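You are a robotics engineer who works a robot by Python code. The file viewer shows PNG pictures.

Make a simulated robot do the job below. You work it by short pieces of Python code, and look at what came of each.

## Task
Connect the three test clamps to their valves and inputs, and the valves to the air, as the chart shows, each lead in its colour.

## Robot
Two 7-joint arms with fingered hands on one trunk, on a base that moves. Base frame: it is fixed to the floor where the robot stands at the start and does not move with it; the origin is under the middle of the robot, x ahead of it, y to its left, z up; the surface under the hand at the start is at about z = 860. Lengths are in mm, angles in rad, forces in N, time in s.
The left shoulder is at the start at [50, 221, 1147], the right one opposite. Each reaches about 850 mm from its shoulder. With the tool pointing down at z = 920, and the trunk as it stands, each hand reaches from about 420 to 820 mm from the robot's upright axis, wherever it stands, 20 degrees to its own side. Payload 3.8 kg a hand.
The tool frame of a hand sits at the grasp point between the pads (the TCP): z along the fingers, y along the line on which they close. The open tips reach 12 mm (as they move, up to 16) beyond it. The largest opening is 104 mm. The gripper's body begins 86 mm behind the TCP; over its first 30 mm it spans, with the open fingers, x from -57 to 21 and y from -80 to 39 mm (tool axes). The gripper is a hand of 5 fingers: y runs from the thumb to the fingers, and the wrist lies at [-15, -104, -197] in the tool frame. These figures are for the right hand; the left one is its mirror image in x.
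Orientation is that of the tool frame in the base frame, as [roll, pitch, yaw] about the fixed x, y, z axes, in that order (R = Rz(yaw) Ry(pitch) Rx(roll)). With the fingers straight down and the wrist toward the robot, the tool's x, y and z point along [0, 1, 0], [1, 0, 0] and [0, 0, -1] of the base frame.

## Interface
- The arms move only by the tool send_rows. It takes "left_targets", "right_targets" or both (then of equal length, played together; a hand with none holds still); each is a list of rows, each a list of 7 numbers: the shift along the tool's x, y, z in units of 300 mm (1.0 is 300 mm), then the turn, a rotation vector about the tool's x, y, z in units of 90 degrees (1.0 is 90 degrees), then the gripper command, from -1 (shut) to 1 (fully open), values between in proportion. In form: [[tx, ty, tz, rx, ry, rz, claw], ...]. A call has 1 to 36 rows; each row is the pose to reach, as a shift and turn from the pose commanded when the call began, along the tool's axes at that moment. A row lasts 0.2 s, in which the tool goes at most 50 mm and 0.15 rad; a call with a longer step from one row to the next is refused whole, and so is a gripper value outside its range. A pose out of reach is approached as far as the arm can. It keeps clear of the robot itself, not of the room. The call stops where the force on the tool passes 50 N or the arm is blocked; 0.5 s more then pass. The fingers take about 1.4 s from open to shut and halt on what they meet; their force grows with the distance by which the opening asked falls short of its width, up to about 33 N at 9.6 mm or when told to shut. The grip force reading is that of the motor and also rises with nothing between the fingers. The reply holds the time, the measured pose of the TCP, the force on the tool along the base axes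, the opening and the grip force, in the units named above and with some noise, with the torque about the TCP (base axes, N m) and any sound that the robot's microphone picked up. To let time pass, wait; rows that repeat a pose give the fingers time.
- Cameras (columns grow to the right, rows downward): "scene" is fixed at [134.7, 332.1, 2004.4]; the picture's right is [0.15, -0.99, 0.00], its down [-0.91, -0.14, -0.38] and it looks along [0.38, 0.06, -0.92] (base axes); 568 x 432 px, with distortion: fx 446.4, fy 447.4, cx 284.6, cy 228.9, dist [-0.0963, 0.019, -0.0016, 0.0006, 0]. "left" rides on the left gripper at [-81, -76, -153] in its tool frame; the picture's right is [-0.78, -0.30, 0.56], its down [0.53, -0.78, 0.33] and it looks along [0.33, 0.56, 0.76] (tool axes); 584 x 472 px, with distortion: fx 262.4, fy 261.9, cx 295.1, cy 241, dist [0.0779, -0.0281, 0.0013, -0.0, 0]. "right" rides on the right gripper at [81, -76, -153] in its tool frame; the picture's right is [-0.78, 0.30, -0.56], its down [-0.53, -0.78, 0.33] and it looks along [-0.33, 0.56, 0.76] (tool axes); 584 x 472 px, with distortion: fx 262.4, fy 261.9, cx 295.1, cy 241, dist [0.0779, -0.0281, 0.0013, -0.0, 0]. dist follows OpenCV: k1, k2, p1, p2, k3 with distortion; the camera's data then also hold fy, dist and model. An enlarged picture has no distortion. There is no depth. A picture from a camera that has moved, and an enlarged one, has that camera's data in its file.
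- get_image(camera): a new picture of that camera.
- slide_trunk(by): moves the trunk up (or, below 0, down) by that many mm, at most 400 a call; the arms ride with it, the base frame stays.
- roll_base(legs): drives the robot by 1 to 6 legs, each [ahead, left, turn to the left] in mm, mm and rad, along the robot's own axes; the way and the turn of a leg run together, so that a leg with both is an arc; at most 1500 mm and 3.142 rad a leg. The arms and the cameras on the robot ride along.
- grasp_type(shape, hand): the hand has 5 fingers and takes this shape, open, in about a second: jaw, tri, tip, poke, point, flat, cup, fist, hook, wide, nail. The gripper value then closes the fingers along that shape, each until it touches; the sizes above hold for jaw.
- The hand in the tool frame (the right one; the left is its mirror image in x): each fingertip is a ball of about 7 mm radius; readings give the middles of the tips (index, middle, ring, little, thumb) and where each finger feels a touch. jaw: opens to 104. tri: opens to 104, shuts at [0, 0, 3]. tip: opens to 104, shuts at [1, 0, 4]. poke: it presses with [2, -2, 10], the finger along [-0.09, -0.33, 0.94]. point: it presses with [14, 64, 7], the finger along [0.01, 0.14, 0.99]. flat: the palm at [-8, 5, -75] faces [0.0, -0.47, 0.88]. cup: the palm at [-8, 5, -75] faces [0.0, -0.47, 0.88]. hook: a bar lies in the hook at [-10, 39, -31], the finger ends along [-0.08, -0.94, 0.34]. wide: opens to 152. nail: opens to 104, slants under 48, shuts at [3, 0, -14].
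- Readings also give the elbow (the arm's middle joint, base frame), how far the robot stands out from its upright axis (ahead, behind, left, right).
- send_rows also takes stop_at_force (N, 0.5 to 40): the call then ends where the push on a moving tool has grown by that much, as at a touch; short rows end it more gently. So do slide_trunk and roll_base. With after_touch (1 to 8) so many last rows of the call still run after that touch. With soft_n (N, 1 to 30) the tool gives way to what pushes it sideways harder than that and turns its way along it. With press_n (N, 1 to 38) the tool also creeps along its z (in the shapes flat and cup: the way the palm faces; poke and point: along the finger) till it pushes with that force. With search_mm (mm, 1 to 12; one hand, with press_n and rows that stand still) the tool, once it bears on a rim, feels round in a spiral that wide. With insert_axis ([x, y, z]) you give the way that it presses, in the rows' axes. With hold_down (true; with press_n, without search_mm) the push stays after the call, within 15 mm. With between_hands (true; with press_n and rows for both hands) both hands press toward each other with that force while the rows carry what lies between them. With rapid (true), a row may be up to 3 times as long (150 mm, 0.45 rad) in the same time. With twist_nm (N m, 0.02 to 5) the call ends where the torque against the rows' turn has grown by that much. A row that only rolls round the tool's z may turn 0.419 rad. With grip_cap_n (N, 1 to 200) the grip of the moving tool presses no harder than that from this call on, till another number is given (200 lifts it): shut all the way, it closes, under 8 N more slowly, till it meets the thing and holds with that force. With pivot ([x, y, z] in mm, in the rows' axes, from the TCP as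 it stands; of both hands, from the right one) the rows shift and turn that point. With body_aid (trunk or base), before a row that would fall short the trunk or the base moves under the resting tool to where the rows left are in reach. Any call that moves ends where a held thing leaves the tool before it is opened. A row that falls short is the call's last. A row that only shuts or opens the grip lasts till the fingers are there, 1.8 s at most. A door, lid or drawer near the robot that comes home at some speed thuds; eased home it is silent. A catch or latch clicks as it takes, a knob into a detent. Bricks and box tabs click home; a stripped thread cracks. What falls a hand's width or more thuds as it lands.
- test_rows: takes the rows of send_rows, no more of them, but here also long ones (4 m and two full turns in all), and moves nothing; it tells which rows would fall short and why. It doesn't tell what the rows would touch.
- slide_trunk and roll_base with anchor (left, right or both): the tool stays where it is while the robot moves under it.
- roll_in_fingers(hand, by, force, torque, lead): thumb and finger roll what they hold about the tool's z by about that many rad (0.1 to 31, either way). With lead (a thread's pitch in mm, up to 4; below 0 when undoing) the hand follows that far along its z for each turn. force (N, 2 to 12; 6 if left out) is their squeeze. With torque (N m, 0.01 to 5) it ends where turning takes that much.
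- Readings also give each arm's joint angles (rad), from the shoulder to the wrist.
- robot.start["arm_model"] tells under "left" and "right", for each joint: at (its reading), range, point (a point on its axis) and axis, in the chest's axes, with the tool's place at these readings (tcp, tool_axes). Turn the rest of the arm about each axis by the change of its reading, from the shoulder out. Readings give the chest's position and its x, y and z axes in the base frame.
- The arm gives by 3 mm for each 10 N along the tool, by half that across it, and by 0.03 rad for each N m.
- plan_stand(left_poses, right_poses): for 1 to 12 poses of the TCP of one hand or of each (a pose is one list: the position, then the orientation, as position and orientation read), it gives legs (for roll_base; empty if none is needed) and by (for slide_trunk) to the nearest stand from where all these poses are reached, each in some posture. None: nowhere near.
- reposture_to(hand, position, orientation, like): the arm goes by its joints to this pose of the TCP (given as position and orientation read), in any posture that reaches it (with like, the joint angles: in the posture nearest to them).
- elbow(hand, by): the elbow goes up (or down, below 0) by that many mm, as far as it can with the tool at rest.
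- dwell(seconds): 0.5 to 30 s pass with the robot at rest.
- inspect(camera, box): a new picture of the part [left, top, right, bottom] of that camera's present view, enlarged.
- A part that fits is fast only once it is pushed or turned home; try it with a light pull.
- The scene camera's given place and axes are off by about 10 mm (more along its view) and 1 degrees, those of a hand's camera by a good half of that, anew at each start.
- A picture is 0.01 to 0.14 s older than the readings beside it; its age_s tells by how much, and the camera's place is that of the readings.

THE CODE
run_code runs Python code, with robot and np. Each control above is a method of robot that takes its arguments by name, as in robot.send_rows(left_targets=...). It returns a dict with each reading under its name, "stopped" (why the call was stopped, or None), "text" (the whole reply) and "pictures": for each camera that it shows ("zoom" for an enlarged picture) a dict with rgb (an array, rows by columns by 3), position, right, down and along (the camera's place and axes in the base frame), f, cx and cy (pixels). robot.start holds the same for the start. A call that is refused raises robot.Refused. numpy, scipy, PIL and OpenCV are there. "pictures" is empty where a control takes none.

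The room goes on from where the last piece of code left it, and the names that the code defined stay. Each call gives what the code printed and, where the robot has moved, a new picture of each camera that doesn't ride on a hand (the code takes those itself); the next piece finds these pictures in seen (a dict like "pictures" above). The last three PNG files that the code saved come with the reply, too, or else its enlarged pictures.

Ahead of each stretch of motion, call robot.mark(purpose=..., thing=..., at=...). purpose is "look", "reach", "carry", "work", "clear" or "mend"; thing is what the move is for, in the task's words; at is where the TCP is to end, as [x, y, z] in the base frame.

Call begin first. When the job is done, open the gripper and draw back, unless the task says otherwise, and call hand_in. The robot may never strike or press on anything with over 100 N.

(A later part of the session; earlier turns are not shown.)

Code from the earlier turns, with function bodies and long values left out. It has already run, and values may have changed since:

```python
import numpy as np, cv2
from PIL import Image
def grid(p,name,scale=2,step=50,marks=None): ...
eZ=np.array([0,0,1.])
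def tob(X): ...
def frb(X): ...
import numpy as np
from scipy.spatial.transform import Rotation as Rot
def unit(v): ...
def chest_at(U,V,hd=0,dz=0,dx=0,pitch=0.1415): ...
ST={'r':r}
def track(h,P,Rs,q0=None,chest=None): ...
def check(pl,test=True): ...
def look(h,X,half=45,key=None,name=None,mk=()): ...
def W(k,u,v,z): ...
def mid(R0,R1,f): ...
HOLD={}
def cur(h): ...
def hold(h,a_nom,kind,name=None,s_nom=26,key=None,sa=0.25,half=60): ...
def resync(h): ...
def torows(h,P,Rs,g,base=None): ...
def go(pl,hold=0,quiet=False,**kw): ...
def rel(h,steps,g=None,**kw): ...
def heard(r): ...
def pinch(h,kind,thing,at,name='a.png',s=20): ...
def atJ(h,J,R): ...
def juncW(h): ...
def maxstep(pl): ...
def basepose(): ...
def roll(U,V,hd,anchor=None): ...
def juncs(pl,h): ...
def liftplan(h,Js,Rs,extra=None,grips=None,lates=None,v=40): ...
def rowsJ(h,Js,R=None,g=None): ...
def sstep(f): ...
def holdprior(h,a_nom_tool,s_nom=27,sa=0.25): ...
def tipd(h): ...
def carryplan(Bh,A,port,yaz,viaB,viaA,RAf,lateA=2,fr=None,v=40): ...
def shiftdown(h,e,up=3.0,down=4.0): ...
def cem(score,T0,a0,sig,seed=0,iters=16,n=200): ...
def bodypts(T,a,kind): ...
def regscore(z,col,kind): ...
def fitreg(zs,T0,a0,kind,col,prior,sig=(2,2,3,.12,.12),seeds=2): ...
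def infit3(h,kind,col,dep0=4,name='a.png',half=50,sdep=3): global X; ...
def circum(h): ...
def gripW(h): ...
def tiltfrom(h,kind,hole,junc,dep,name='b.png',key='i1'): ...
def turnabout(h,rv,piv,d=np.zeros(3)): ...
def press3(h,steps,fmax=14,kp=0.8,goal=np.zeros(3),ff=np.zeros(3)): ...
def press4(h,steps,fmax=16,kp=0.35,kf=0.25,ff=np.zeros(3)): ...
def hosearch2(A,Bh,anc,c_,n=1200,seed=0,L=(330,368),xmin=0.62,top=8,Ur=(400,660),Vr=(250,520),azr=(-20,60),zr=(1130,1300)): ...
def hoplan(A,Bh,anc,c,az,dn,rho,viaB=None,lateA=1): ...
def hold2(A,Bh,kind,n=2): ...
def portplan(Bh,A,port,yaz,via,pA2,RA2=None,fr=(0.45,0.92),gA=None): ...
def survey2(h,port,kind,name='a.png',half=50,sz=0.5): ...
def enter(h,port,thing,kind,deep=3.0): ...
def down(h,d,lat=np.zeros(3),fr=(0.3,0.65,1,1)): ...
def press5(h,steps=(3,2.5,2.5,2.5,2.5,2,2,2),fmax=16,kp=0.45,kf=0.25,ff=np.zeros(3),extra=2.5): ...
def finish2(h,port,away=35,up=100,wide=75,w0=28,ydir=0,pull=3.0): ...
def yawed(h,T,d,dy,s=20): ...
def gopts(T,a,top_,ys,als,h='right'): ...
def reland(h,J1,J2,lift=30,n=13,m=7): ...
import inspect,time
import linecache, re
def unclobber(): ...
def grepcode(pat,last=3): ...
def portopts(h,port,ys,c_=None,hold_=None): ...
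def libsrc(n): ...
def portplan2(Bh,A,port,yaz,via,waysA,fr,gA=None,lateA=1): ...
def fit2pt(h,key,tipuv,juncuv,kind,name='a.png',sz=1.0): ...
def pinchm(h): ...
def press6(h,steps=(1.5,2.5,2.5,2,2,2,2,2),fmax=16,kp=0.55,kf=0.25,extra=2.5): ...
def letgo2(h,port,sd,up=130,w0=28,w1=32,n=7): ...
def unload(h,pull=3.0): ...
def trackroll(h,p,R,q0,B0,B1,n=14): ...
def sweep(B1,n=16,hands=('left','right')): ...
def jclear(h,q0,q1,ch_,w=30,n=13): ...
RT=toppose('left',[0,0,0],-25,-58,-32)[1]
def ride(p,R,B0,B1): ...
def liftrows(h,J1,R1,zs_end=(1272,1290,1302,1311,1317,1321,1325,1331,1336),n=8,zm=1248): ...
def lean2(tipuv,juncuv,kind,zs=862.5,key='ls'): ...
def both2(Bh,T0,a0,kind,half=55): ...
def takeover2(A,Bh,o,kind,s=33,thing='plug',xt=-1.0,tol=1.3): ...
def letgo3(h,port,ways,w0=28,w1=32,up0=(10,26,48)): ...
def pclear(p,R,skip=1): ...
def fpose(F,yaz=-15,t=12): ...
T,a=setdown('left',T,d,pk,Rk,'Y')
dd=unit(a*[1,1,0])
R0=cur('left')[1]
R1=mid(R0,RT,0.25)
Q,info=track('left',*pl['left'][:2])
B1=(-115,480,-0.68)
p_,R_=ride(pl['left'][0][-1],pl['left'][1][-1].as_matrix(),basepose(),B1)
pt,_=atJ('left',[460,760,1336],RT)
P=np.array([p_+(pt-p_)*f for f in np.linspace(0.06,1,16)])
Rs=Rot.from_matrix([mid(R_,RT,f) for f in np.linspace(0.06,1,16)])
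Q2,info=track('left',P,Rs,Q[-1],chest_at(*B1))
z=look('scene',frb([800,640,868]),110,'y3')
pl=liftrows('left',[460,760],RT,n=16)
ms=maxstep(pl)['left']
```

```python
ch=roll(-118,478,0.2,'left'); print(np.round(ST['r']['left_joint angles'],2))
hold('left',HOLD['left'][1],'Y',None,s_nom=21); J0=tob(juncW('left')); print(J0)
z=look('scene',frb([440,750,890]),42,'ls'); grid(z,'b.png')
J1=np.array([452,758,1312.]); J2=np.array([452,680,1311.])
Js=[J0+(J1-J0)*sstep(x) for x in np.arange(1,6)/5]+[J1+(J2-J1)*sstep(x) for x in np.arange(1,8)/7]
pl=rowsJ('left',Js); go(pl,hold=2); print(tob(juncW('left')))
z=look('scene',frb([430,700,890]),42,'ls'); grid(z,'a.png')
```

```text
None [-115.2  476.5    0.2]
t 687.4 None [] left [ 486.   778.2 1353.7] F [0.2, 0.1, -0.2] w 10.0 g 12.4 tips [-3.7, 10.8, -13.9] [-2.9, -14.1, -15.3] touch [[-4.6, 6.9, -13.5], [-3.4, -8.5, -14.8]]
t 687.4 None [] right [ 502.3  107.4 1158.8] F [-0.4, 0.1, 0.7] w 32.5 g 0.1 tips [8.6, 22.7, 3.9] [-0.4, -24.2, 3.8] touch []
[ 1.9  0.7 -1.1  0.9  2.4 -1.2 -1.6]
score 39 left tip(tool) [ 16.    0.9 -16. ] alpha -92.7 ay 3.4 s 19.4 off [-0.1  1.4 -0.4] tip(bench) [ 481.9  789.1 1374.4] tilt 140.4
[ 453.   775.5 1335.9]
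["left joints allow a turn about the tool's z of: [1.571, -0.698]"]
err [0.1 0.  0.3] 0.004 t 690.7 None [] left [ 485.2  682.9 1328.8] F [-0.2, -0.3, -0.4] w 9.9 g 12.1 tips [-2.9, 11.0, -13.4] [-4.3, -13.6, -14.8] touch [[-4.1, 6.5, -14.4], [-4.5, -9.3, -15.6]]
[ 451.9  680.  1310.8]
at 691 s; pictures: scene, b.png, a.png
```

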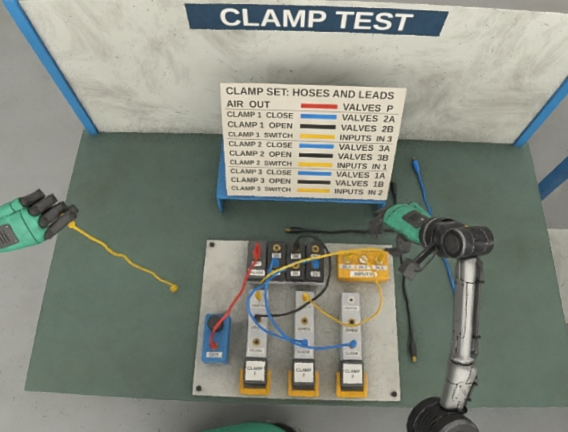

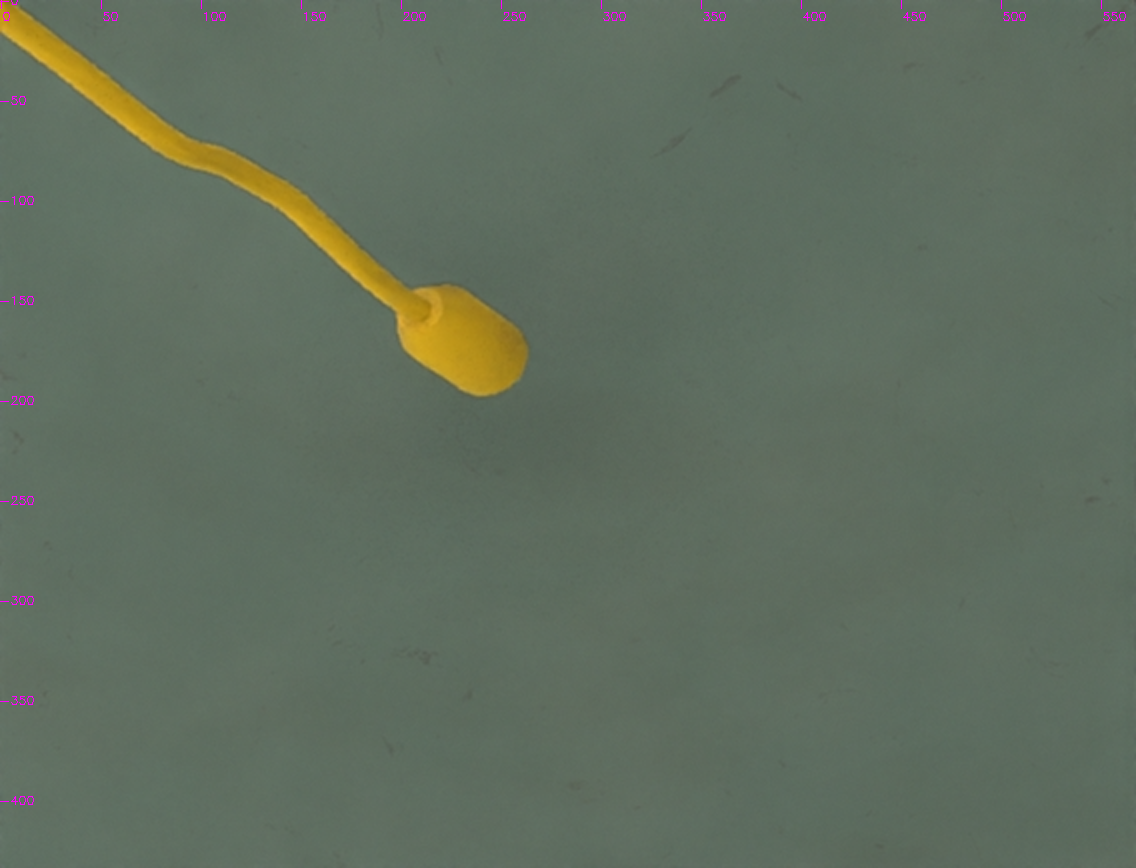

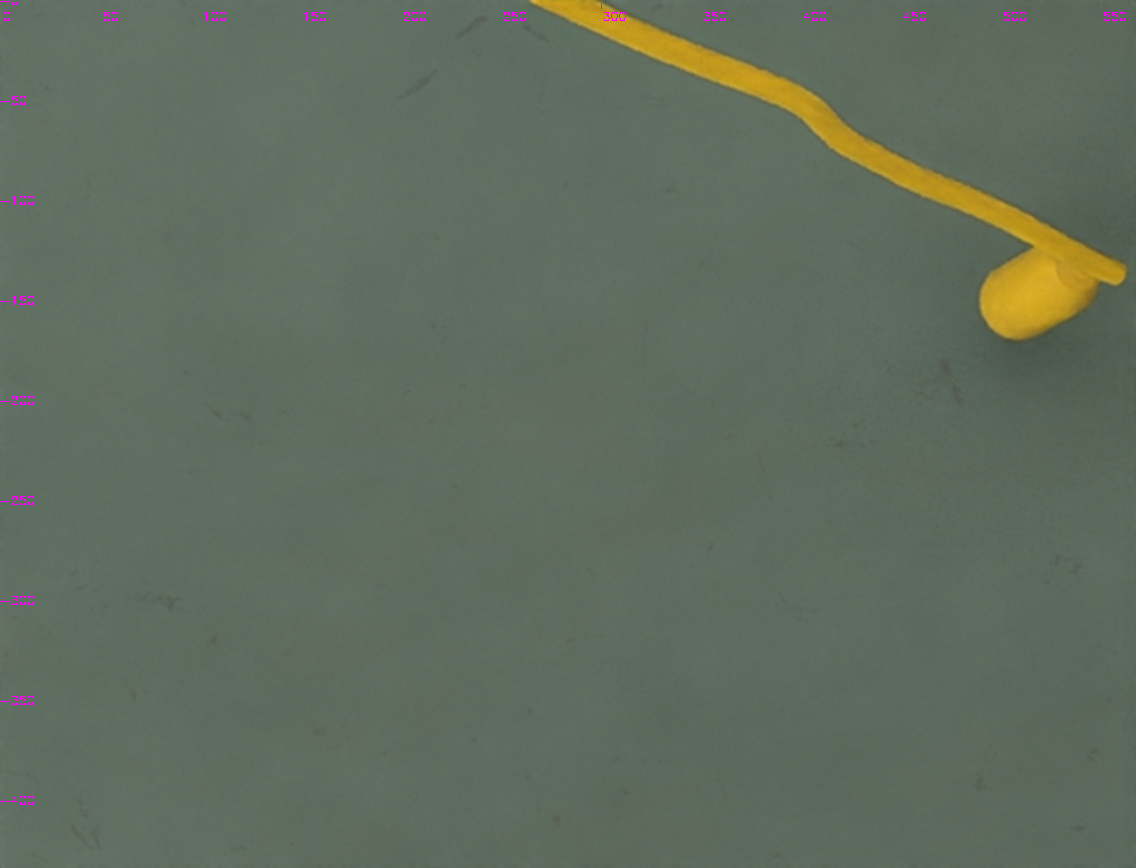

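```python
z=look('scene',frb([470,640,950]),70,'ls'); grid(z,'b.png')
z=look('scene',frb([470,615,890]),20,'ls2'); grid(z,'a.png')
grepcode(r'C2S.*Y|lower plug of the yellow',0) if False else None
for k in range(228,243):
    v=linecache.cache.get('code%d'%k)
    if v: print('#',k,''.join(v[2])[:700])
```

```text
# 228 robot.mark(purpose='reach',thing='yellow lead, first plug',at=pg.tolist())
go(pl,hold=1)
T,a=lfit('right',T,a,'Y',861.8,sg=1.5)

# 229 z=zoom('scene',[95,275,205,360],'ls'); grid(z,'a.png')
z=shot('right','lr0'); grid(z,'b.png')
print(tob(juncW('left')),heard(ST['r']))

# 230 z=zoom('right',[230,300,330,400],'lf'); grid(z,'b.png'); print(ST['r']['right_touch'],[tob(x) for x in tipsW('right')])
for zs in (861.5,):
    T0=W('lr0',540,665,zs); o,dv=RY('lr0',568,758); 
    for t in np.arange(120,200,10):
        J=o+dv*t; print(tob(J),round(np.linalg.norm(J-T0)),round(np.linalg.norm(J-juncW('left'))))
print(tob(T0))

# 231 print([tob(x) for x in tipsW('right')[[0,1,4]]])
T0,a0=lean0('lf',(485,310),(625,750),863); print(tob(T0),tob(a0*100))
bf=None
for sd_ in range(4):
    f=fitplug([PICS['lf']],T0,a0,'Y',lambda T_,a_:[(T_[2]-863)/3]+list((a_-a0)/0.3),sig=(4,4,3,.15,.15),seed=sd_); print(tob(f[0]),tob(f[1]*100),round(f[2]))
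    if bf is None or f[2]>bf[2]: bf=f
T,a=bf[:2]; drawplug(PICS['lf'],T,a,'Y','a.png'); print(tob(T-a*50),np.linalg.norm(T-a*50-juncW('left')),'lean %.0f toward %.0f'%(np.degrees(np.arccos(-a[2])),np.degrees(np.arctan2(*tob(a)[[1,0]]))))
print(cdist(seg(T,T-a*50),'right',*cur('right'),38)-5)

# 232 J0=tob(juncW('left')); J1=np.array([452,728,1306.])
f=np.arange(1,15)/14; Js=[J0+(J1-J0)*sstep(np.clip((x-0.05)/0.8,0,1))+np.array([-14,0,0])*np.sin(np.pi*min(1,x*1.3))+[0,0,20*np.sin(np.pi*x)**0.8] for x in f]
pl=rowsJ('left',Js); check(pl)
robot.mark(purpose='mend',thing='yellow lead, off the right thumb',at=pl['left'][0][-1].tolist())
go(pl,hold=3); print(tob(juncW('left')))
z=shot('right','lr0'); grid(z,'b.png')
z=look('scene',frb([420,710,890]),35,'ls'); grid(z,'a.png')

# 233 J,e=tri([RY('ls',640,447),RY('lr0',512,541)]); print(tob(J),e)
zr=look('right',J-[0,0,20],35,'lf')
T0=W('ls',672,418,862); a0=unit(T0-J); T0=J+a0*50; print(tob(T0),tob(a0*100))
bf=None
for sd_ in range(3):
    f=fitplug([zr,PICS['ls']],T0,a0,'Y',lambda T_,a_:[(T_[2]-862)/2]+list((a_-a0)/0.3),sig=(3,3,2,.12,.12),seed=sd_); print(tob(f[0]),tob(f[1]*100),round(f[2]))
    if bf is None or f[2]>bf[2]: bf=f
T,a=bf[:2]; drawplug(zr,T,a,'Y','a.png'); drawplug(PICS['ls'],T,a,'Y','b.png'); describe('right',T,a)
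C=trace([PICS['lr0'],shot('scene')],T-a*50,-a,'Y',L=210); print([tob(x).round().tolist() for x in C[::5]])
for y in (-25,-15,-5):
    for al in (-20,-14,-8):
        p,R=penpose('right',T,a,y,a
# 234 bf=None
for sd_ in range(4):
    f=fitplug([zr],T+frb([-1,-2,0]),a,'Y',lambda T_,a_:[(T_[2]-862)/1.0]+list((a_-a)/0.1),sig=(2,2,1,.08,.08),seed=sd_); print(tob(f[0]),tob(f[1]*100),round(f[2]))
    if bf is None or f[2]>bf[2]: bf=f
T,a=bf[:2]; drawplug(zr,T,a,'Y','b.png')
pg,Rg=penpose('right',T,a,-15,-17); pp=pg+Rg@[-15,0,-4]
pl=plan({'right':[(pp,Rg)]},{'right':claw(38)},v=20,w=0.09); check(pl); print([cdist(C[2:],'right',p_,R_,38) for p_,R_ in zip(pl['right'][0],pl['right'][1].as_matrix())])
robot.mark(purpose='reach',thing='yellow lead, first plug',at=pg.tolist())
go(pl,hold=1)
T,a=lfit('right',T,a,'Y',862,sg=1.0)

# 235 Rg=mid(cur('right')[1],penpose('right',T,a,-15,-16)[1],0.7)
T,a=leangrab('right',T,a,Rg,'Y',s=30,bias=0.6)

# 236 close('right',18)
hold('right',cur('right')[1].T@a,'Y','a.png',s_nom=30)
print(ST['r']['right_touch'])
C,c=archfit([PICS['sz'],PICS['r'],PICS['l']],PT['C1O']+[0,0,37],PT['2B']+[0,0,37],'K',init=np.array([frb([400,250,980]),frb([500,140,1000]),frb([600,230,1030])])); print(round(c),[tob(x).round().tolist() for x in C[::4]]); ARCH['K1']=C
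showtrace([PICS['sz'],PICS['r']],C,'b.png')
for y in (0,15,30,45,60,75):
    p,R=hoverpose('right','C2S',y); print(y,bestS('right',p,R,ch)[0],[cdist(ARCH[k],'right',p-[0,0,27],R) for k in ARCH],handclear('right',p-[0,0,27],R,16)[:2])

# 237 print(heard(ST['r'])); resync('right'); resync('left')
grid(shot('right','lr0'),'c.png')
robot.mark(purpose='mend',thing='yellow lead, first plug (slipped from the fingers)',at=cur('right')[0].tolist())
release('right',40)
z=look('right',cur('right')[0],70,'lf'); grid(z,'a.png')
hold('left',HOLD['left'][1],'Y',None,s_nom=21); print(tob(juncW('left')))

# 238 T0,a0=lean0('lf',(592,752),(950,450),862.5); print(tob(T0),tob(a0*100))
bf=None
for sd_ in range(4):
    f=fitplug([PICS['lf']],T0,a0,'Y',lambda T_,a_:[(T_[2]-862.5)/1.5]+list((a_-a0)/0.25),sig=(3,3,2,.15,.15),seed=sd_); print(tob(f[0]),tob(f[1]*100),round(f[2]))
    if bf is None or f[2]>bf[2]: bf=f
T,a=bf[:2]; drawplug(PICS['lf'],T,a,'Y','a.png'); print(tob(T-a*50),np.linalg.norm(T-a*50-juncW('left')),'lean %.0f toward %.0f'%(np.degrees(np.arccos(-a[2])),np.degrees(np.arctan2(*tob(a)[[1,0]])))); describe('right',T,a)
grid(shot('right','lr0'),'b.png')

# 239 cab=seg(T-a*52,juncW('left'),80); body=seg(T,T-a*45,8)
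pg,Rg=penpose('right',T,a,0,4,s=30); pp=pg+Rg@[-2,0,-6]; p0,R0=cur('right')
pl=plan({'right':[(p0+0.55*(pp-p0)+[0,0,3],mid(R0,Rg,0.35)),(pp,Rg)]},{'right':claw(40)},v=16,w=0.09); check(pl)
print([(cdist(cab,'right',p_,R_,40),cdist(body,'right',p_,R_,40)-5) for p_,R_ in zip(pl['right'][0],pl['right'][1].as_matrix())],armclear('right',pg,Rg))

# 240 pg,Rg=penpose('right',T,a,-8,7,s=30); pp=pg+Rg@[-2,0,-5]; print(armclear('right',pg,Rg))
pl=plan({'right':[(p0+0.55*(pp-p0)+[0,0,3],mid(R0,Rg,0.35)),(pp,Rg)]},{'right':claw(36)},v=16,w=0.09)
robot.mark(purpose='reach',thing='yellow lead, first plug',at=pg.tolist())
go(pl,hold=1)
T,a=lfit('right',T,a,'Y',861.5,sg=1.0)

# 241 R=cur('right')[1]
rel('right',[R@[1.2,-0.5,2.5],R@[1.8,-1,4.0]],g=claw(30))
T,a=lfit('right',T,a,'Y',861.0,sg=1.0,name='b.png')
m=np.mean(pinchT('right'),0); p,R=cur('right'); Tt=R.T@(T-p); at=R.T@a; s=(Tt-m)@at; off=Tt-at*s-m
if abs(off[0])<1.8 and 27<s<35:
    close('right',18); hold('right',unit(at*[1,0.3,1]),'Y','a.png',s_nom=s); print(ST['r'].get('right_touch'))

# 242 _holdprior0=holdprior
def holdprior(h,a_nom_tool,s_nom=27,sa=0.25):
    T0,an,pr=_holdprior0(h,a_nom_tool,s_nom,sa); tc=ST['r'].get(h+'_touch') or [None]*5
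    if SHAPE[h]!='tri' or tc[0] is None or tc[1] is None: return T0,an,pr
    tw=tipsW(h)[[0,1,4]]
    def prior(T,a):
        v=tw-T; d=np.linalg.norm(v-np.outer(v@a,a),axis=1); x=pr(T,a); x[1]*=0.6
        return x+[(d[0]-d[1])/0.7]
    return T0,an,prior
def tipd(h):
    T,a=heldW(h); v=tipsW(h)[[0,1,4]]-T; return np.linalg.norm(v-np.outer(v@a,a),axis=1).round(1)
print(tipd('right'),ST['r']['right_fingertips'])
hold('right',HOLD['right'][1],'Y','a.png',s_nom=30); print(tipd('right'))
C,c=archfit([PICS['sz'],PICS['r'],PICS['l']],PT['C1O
at 695 s; pictures: b.png, a.png
```

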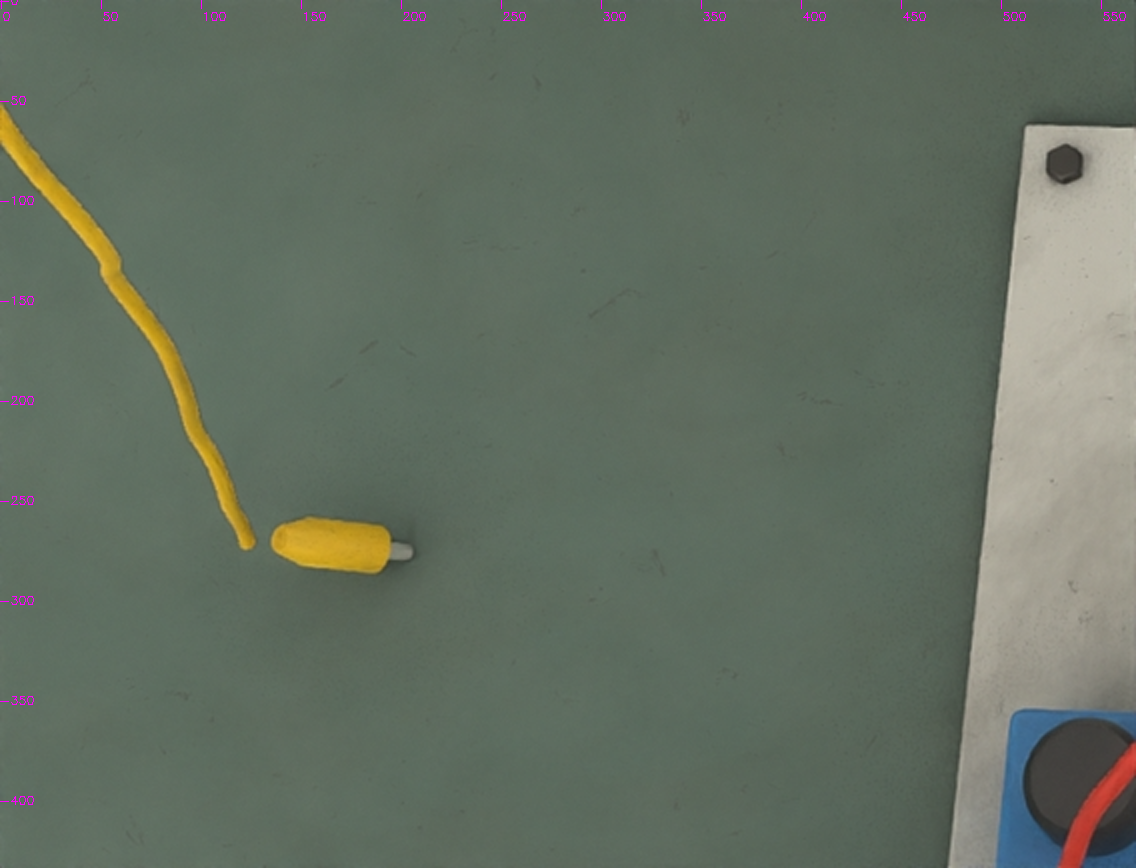

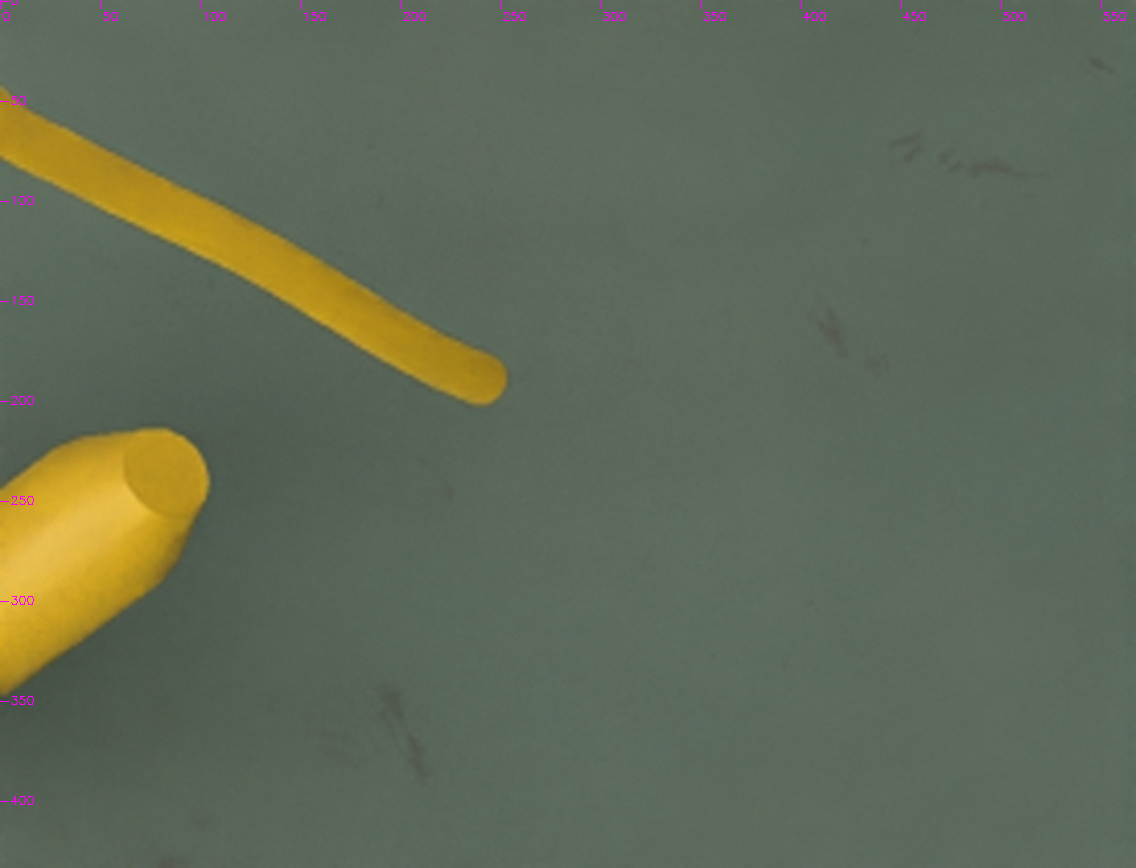

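```python
ims=[]
for i in range(6):
    z=look('scene',frb([450,680,900]),55,'ls'); ims.append(cv2.resize(z['rgb'],(568,432))); print(z.get('age_s'),end=' ')
    time.sleep(0.3)
Image.fromarray(np.vstack([np.hstack(ims[:3]),np.hstack(ims[3:])])).save('a.png')
```

```text
0.022 0.044 0.032 0.02 0.019 0.034
at 700 s; pictures: a.png
```

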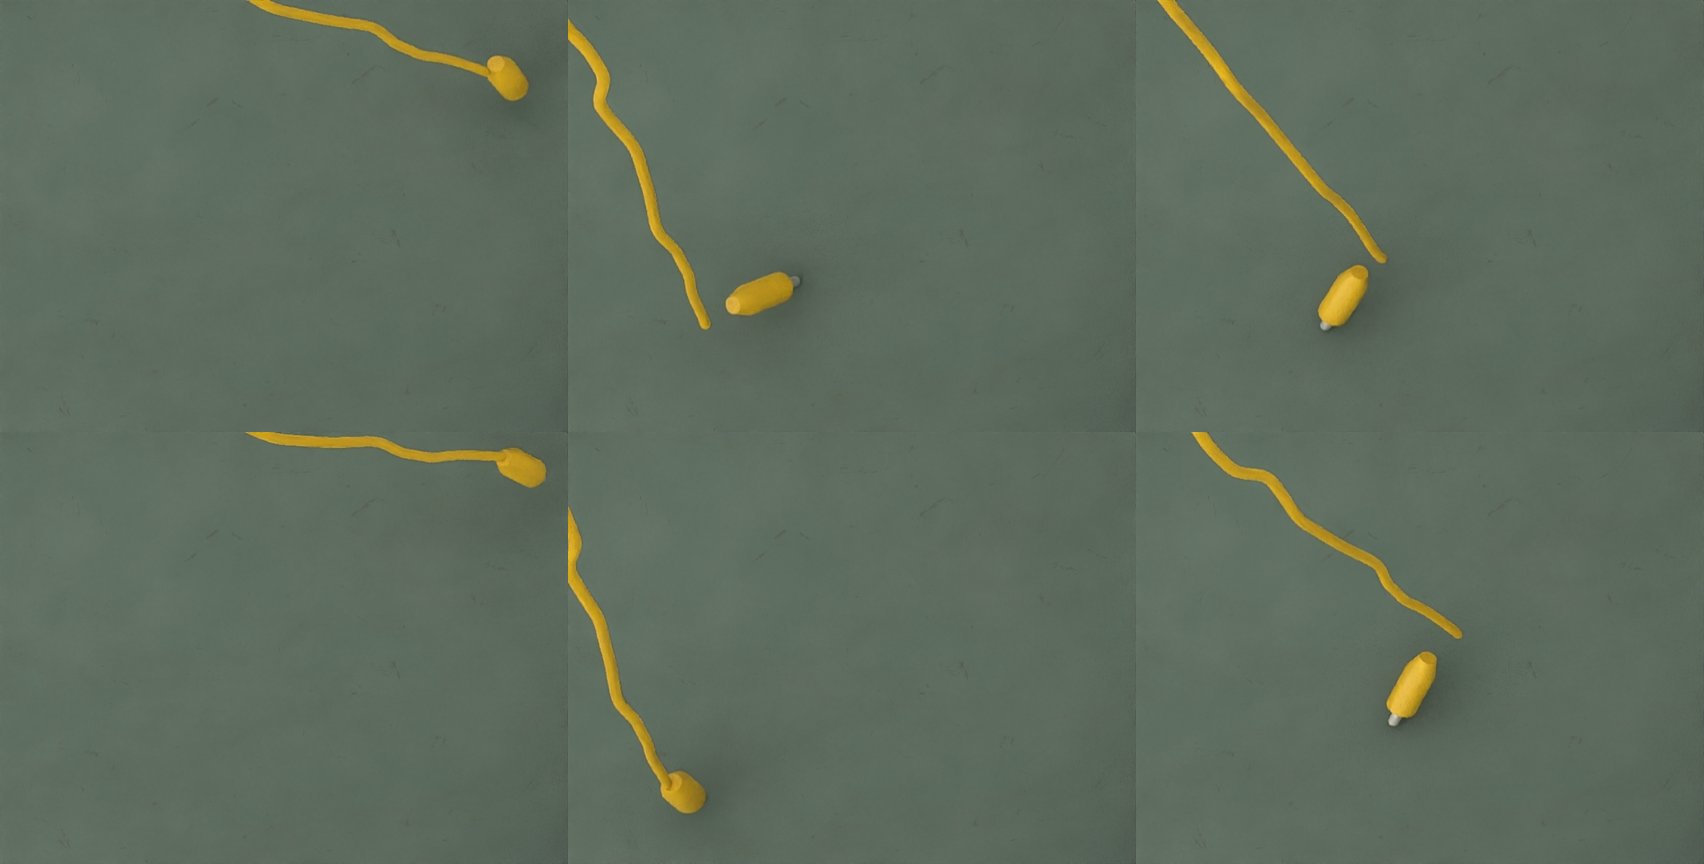

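```python
J0=tob(juncW('left')); J1=np.array([452,700,1258.])
robot.mark(purpose='mend',thing='yellow lead: stop its swinging',at=(cur('left')[0]+frb(J1-J0)).tolist())
pl=rowsJ('left',[J0+(J1-J0)*sstep(x) for x in np.arange(1,8)/7]); go(pl,hold=8)
ims=[]
for i in range(3):
    z=look('scene',frb([450,680,900]),70,'ls'); ims.append(cv2.resize(z['rgb'],(568,432))); time.sleep(0.3)
Image.fromarray(np.hstack(ims)).save('a.png')
```

```text
["left joints allow a turn about the tool's z of: [1.92, -0.698]"]
err [-0.4  1.4 -2. ] 0.002 t 703.6 None [] left [ 485.6  702.2 1278.4] F [-0.1, 0.0, 0.7] w 9.6 g 11.7 tips [-3.9, 11.1, -13.7] [-3.0, -13.3, -14.8] touch [[-3.9, 7.8, -13.4], [-2.6, -8.9, -15.8]]
at 704 s; pictures: scene, a.png
```

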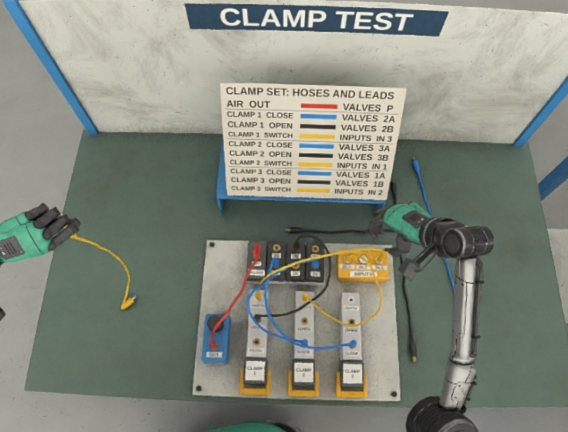

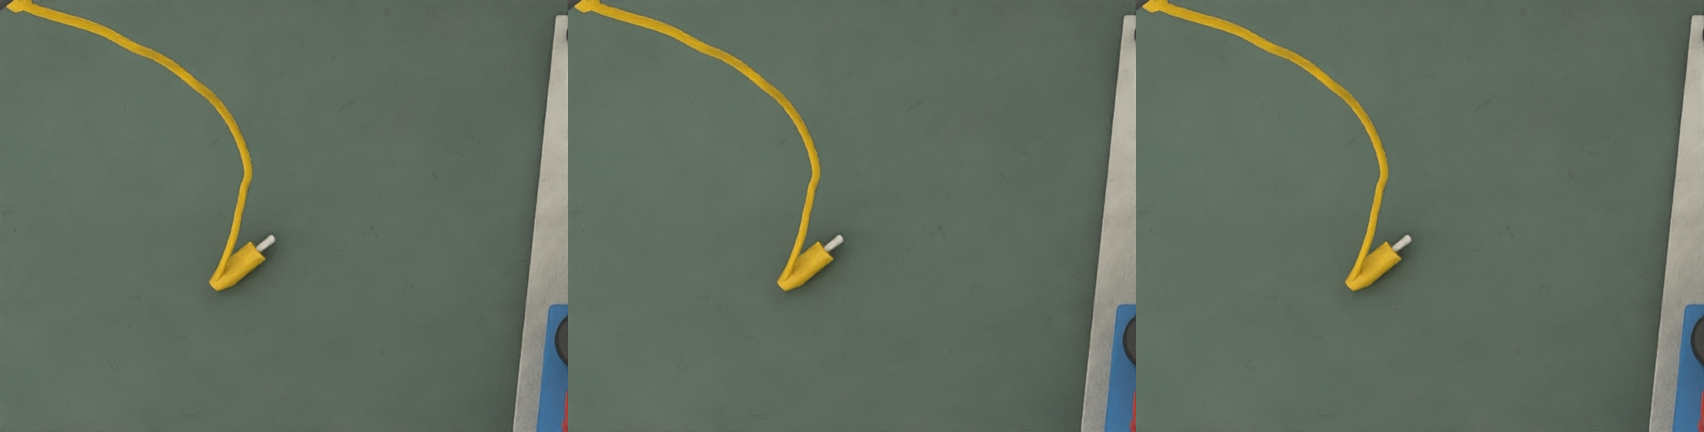

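```python
print(tob(W('ls',2*275,2*238,868)),tob(W('ls',2*217,2*284,868)))
J0=tob(juncW('left')); J1=np.array([425,735,1309.])
robot.mark(purpose='carry',thing='yellow lead',at=(cur('left')[0]+frb(J1-J0)).tolist())
pl=rowsJ('left',[J0+(J1-J0)*sstep(x) for x in np.arange(1,10)/9]); go(pl,hold=3); print(tob(juncW('left')))
z=look('scene',frb([430,720,890]),42,'ls'); grid(z,'a.png')
```

```text
[442.7 700.6 868. ] [410.8 734.1 868. ]
["left joints allow a turn about the tool's z of: [1.745, -0.698]"]
err [ 0.5  0.2 -0.2] 0.001 t 706.3 None [] left [ 456.4  739.4 1326. ] F [0.3, -0.4, -0.1] w 10.0 g 12.3 tips [-3.9, 11.1, -13.7] [-3.0, -13.3, -14.8] touch [[-4.8, 7.5, -14.4], [-2.6, -9.0, -15.6]]
[ 424.   736.2 1307.2]
at 707 s; pictures: scene, a.png
```

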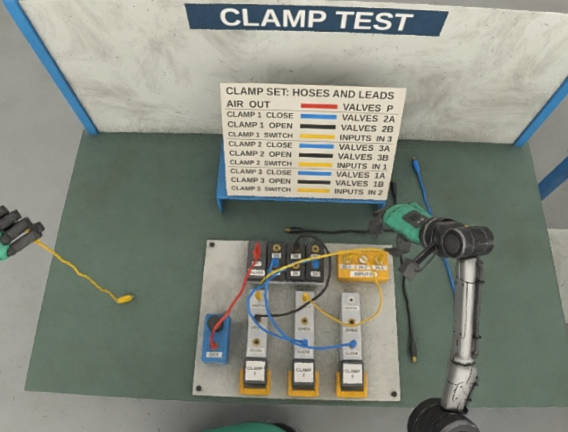

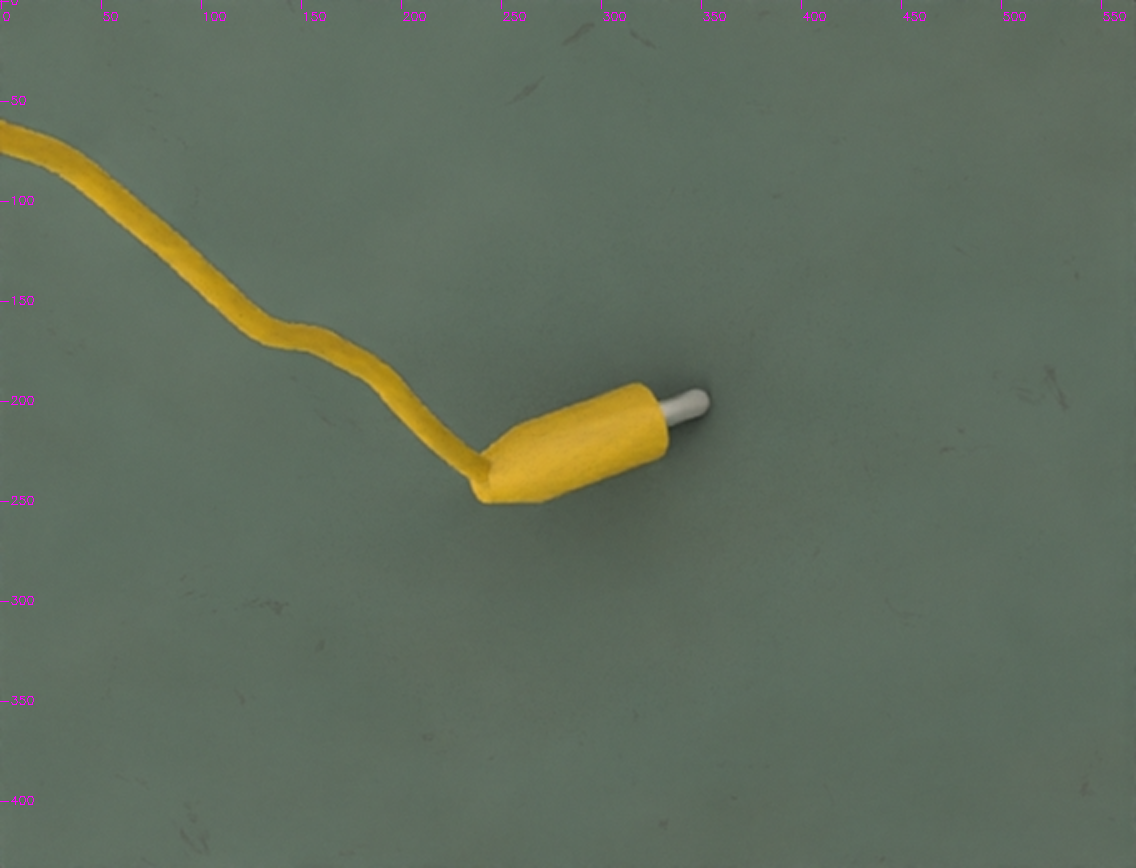

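```python
T,a=lean2((706,400),(484,478),'Y'); Jl=tob(T-a*50); J0=tob(juncW('left')); off=J0-Jl; print('top-junction',off,np.linalg.norm(off))
Tb=tob(T); th0=np.arctan2(Jl[1]-Tb[1],Jl[0]-Tb[0]); r0=np.linalg.norm(Jl[:2]-Tb[:2]); th1=np.radians(262)
Js=[]
for x in np.arange(1,13)/12:
    f=sstep(x); th=th0+(th1-th0)*f; rr=r0+(31-r0)*f
    Js.append(np.array([Tb[0]+rr*np.cos(th)+off[0],Tb[1]+rr*np.sin(th)+off[1],862.5+np.sqrt(2500-rr*rr)+off[2]]))
print(np.round(Js[-1])); pl=rowsJ('left',Js); go(pl,hold=3); print(tob(juncW('left')))
z=look('scene',frb([430,690,890]),42,'ls'); grid(z,'a.png')
```

```text
[444.7 707.  862.5] [420.5 736.8 894.5] [ 48.4 -59.7 -64. ] lean 50 toward -51
top-junction [  3.5  -0.6 412.7] 412.69441941468546
[ 444.  676. 1314.]
["left joints allow a turn about the tool's z of: [1.745, -0.698]"]
err [ 0.5 -0.3  0.1] 0.002 t 709.9 None [] left [ 477.3  679.1 1332.1] F [-0.3, -0.3, -0.7] w 9.8 g 11.6 tips [-2.8, 9.8, -14.4] [-4.7, -14.8, -14.3] touch [[-4.2, 6.3, -13.9], [-4.1, -9.0, -13.8]]
[ 443.9  676.2 1314.1]
at 710 s; pictures: scene, a.png
```

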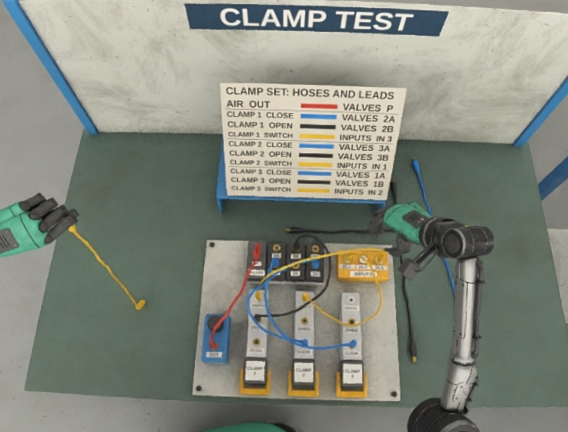

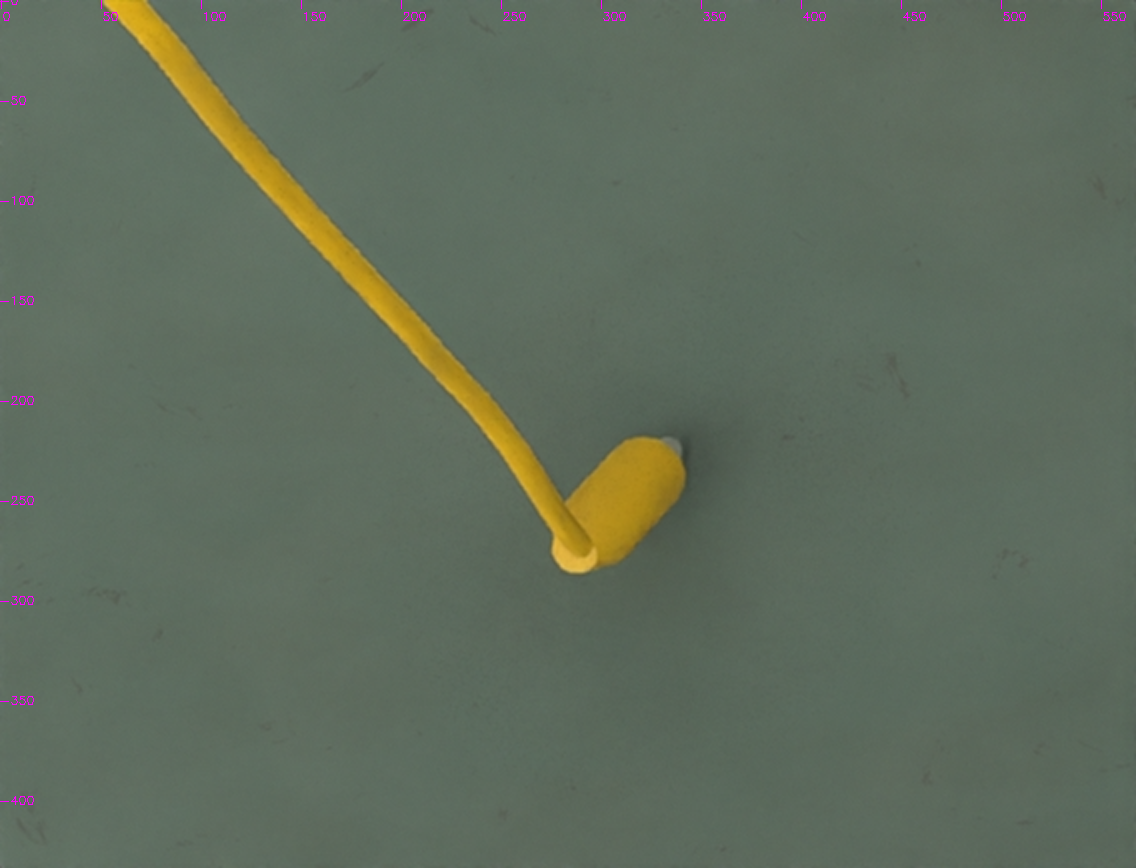

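```python
J0=tob(juncW('left')); J1=np.array([450,755,1330.]); J2=np.array([450,755,1315.]); J3=np.array([450,678,1313.])
Js=[J0+[0,0,16*sstep(x)] for x in (0.4,0.8,1)]; Ja=Js[-1]
Js+=[Ja+(J1-Ja)*(x-np.sin(2*np.pi*x)/(2*np.pi)) for x in np.arange(1,14)/13]
pl=rowsJ('left',Js); go(pl,hold=1)
ims=[]
for i in range(3):
    z=look('scene',frb([445,745,900]),42,'ls'); ims.append(cv2.resize(z['rgb'],(568,432))); time.sleep(0.15)
Image.fromarray(np.hstack(ims)).save('a.png')
```

```text
["left joints allow a turn about the tool's z of: [0.524, -0.873]"]
err [-1.4  0.1  1.9] 0.003 t 717.3 None [] left [ 482.6  757.  1348. ] F [-0.4, -0.4, -0.5] w 9.7 g 12.3 tips [-3.3, 10.6, -13.7] [-1.6, -13.8, -14.4] touch [[-2.3, 7.6, -14.2], [-2.8, -9.3, -15.5]]
at 718 s; pictures: scene, a.png
```

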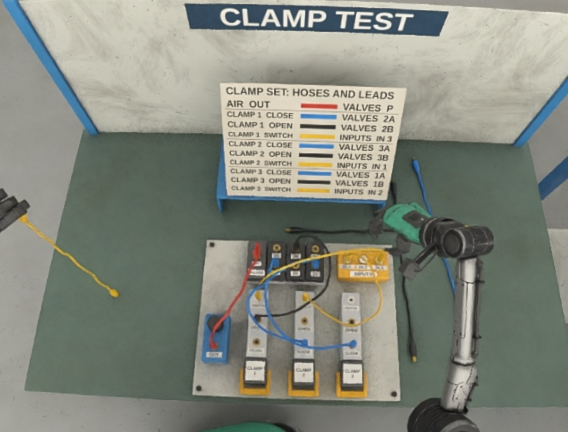

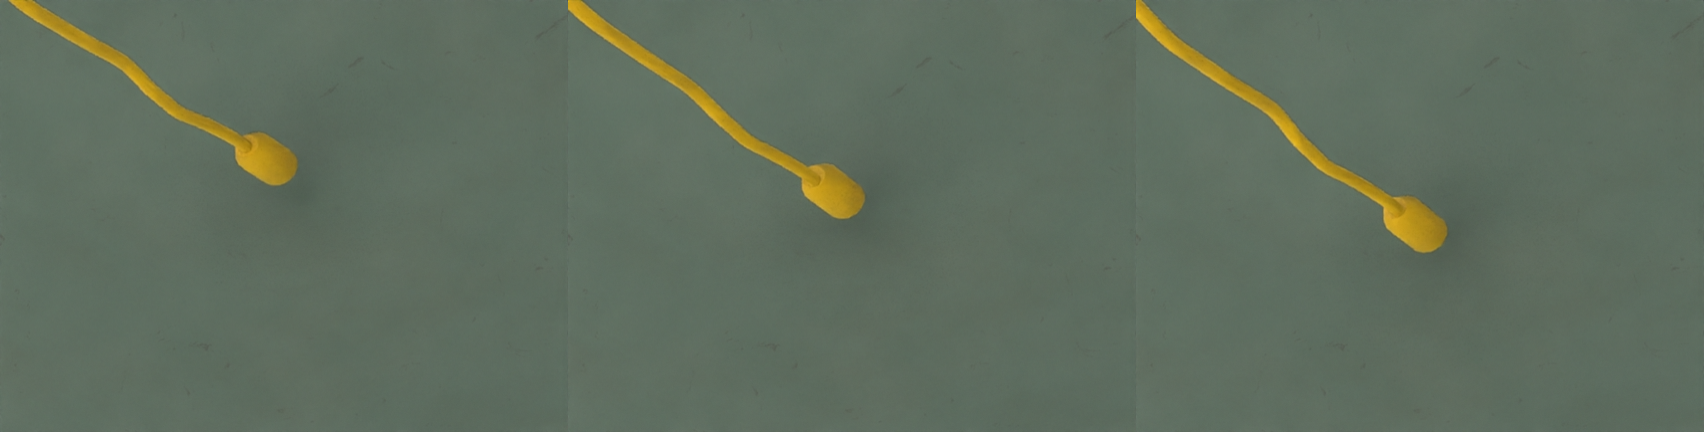

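```python
J0=tob(juncW('left')); J3=np.array([447,680,1312.5])
Js=[np.r_[J0[:2]+(J3[:2]-J0[:2])*sstep(x),J0[2]+(J3[2]-J0[2])*sstep(min(1,x*2.2))] for x in np.arange(1,13)/12]
pl=rowsJ('left',Js); go(pl,hold=4); print(tob(juncW('left')))
z=look('scene',frb([440,700,890]),42,'ls'); grid(z,'b.png'); time.sleep(0.4); z=look('scene',frb([440,700,890]),42,'ls'); grid(z,'a.png')
```

```text
["left joints allow a turn about the tool's z of: [1.745, -0.698]"]
err [-0.4 -0.4  1.2] 0.003 t 722.5 None [] left [ 477.9  684.8 1331.7] F [0.4, 0.1, -0.1] w 8.9 g 12.0 tips [-4.2, 10.6, -13.8] [-2.6, -13.4, -14.8] touch [[-4.1, 7.2, -13.7], [-4.1, -7.6, -14.6]]
[ 446.   680.5 1313.4]
at 724 s; pictures: scene, b.png, a.png
```

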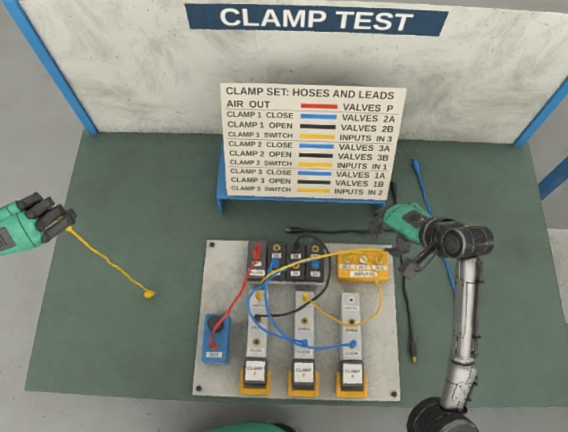

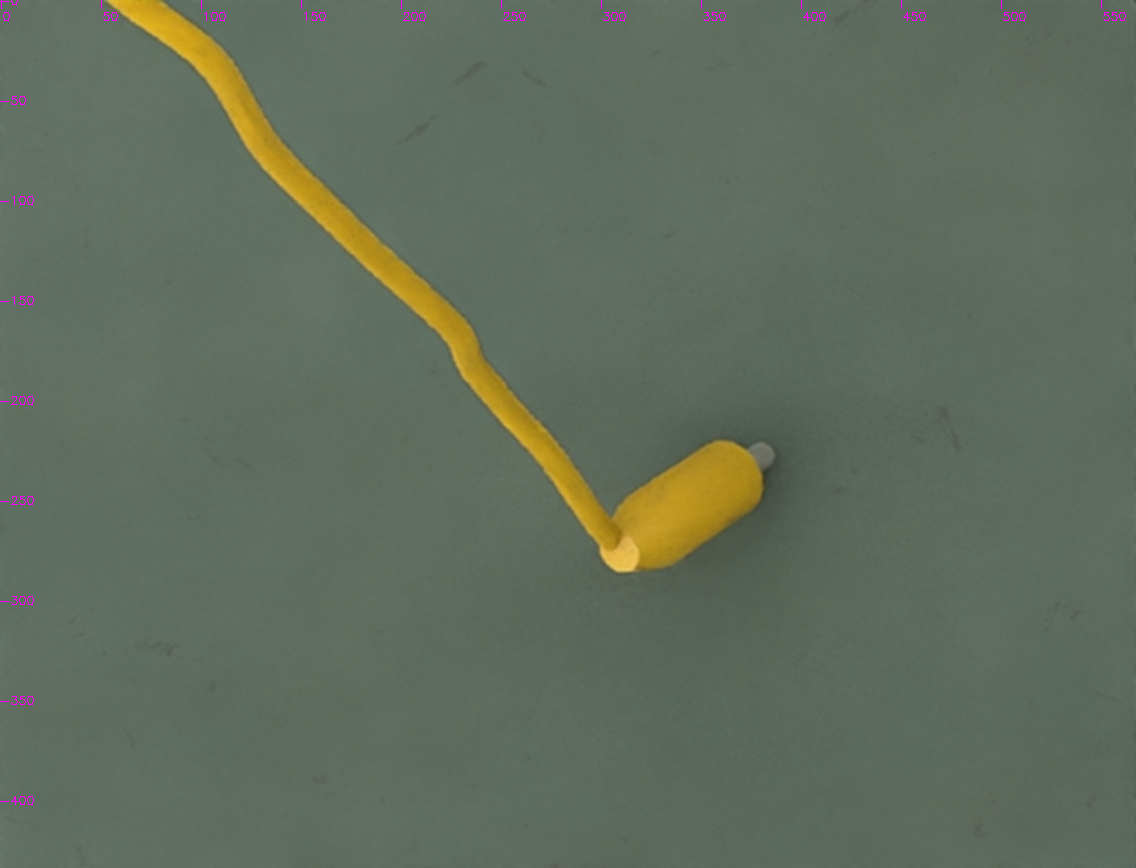

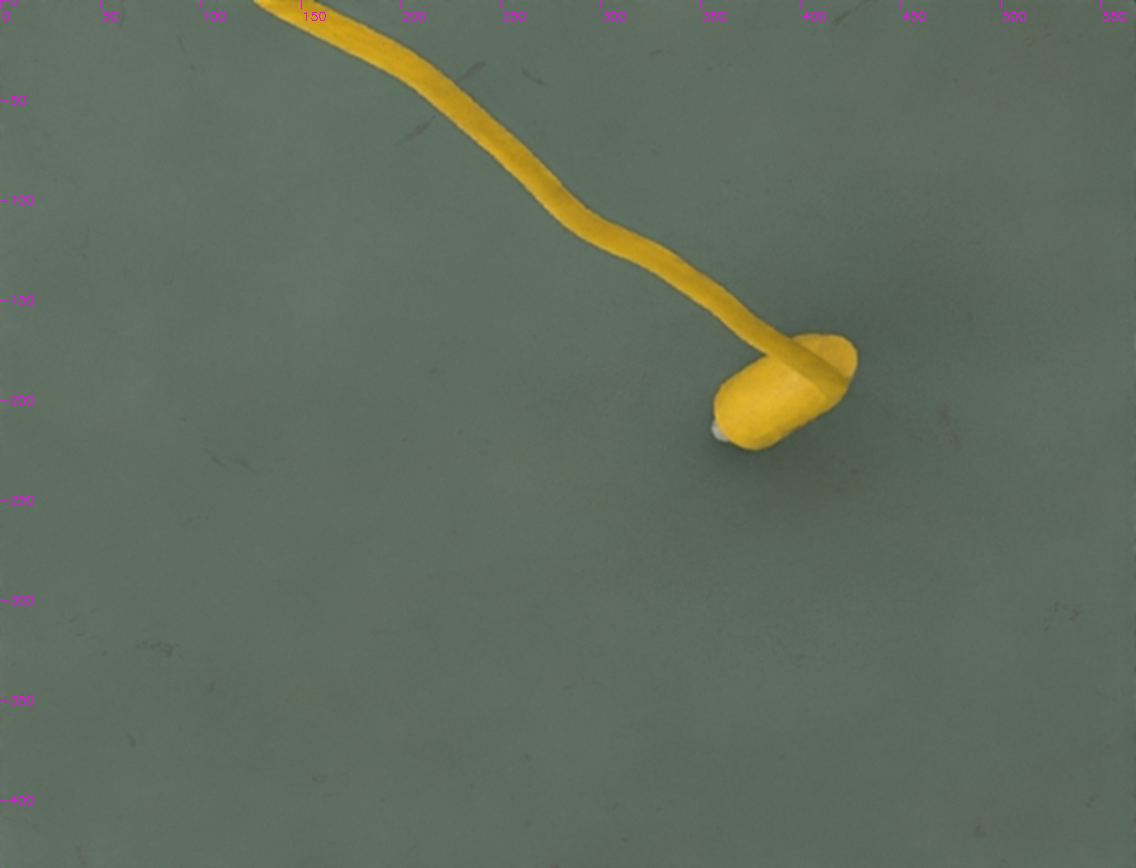

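```python
robot.mark(purpose='mend',thing='yellow lead: lay the whirling plug down',at=(cur('left')[0]+frb([0,10,-3])).tolist())
J0=tob(juncW('left')); J1=np.array([445,765,1331.])
Js=[J0+[0,0,18*sstep(x)] for x in (0.4,0.8,1)]; Ja=Js[-1]
Js+=[Ja+(J1-Ja)*(x-np.sin(2*np.pi*x)/(2*np.pi)) for x in np.arange(1,12)/11]
J2=np.array([443,672,1272.])
Js+=[np.r_[J1[:2]+(J2[:2]-J1[:2])*sstep(x),J1[2]+(J2[2]-J1[2])*sstep(min(1,max(0,x-0.12)*1.7))] for x in np.arange(1,10)/9]
pl=rowsJ('left',Js); go(pl,hold=4); print(tob(juncW('left')))
z=look('scene',frb([440,710,890]),50,'ls'); grid(z,'b.png'); time.sleep(0.4); z=look('scene',frb([440,710,890]),50,'ls'); grid(z,'a.png')
```

```text
["left joints allow a turn about the tool's z of: [1.92, -0.698]"]
err [-0.7 -0.7 -0.6] 0.003 t 729.2 None [] left [ 476.   676.4 1291.5] F [0.7, 0.0, 0.1] w 9.6 g 11.9 tips [-4.7, 10.8, -14.0] [-3.7, -14.1, -14.5] touch [[-5.0, 7.4, -14.0], [-2.8, -9.0, -15.1]]
[ 443.3  672.3 1273.9]
at 730 s; pictures: scene, b.png, a.png
```

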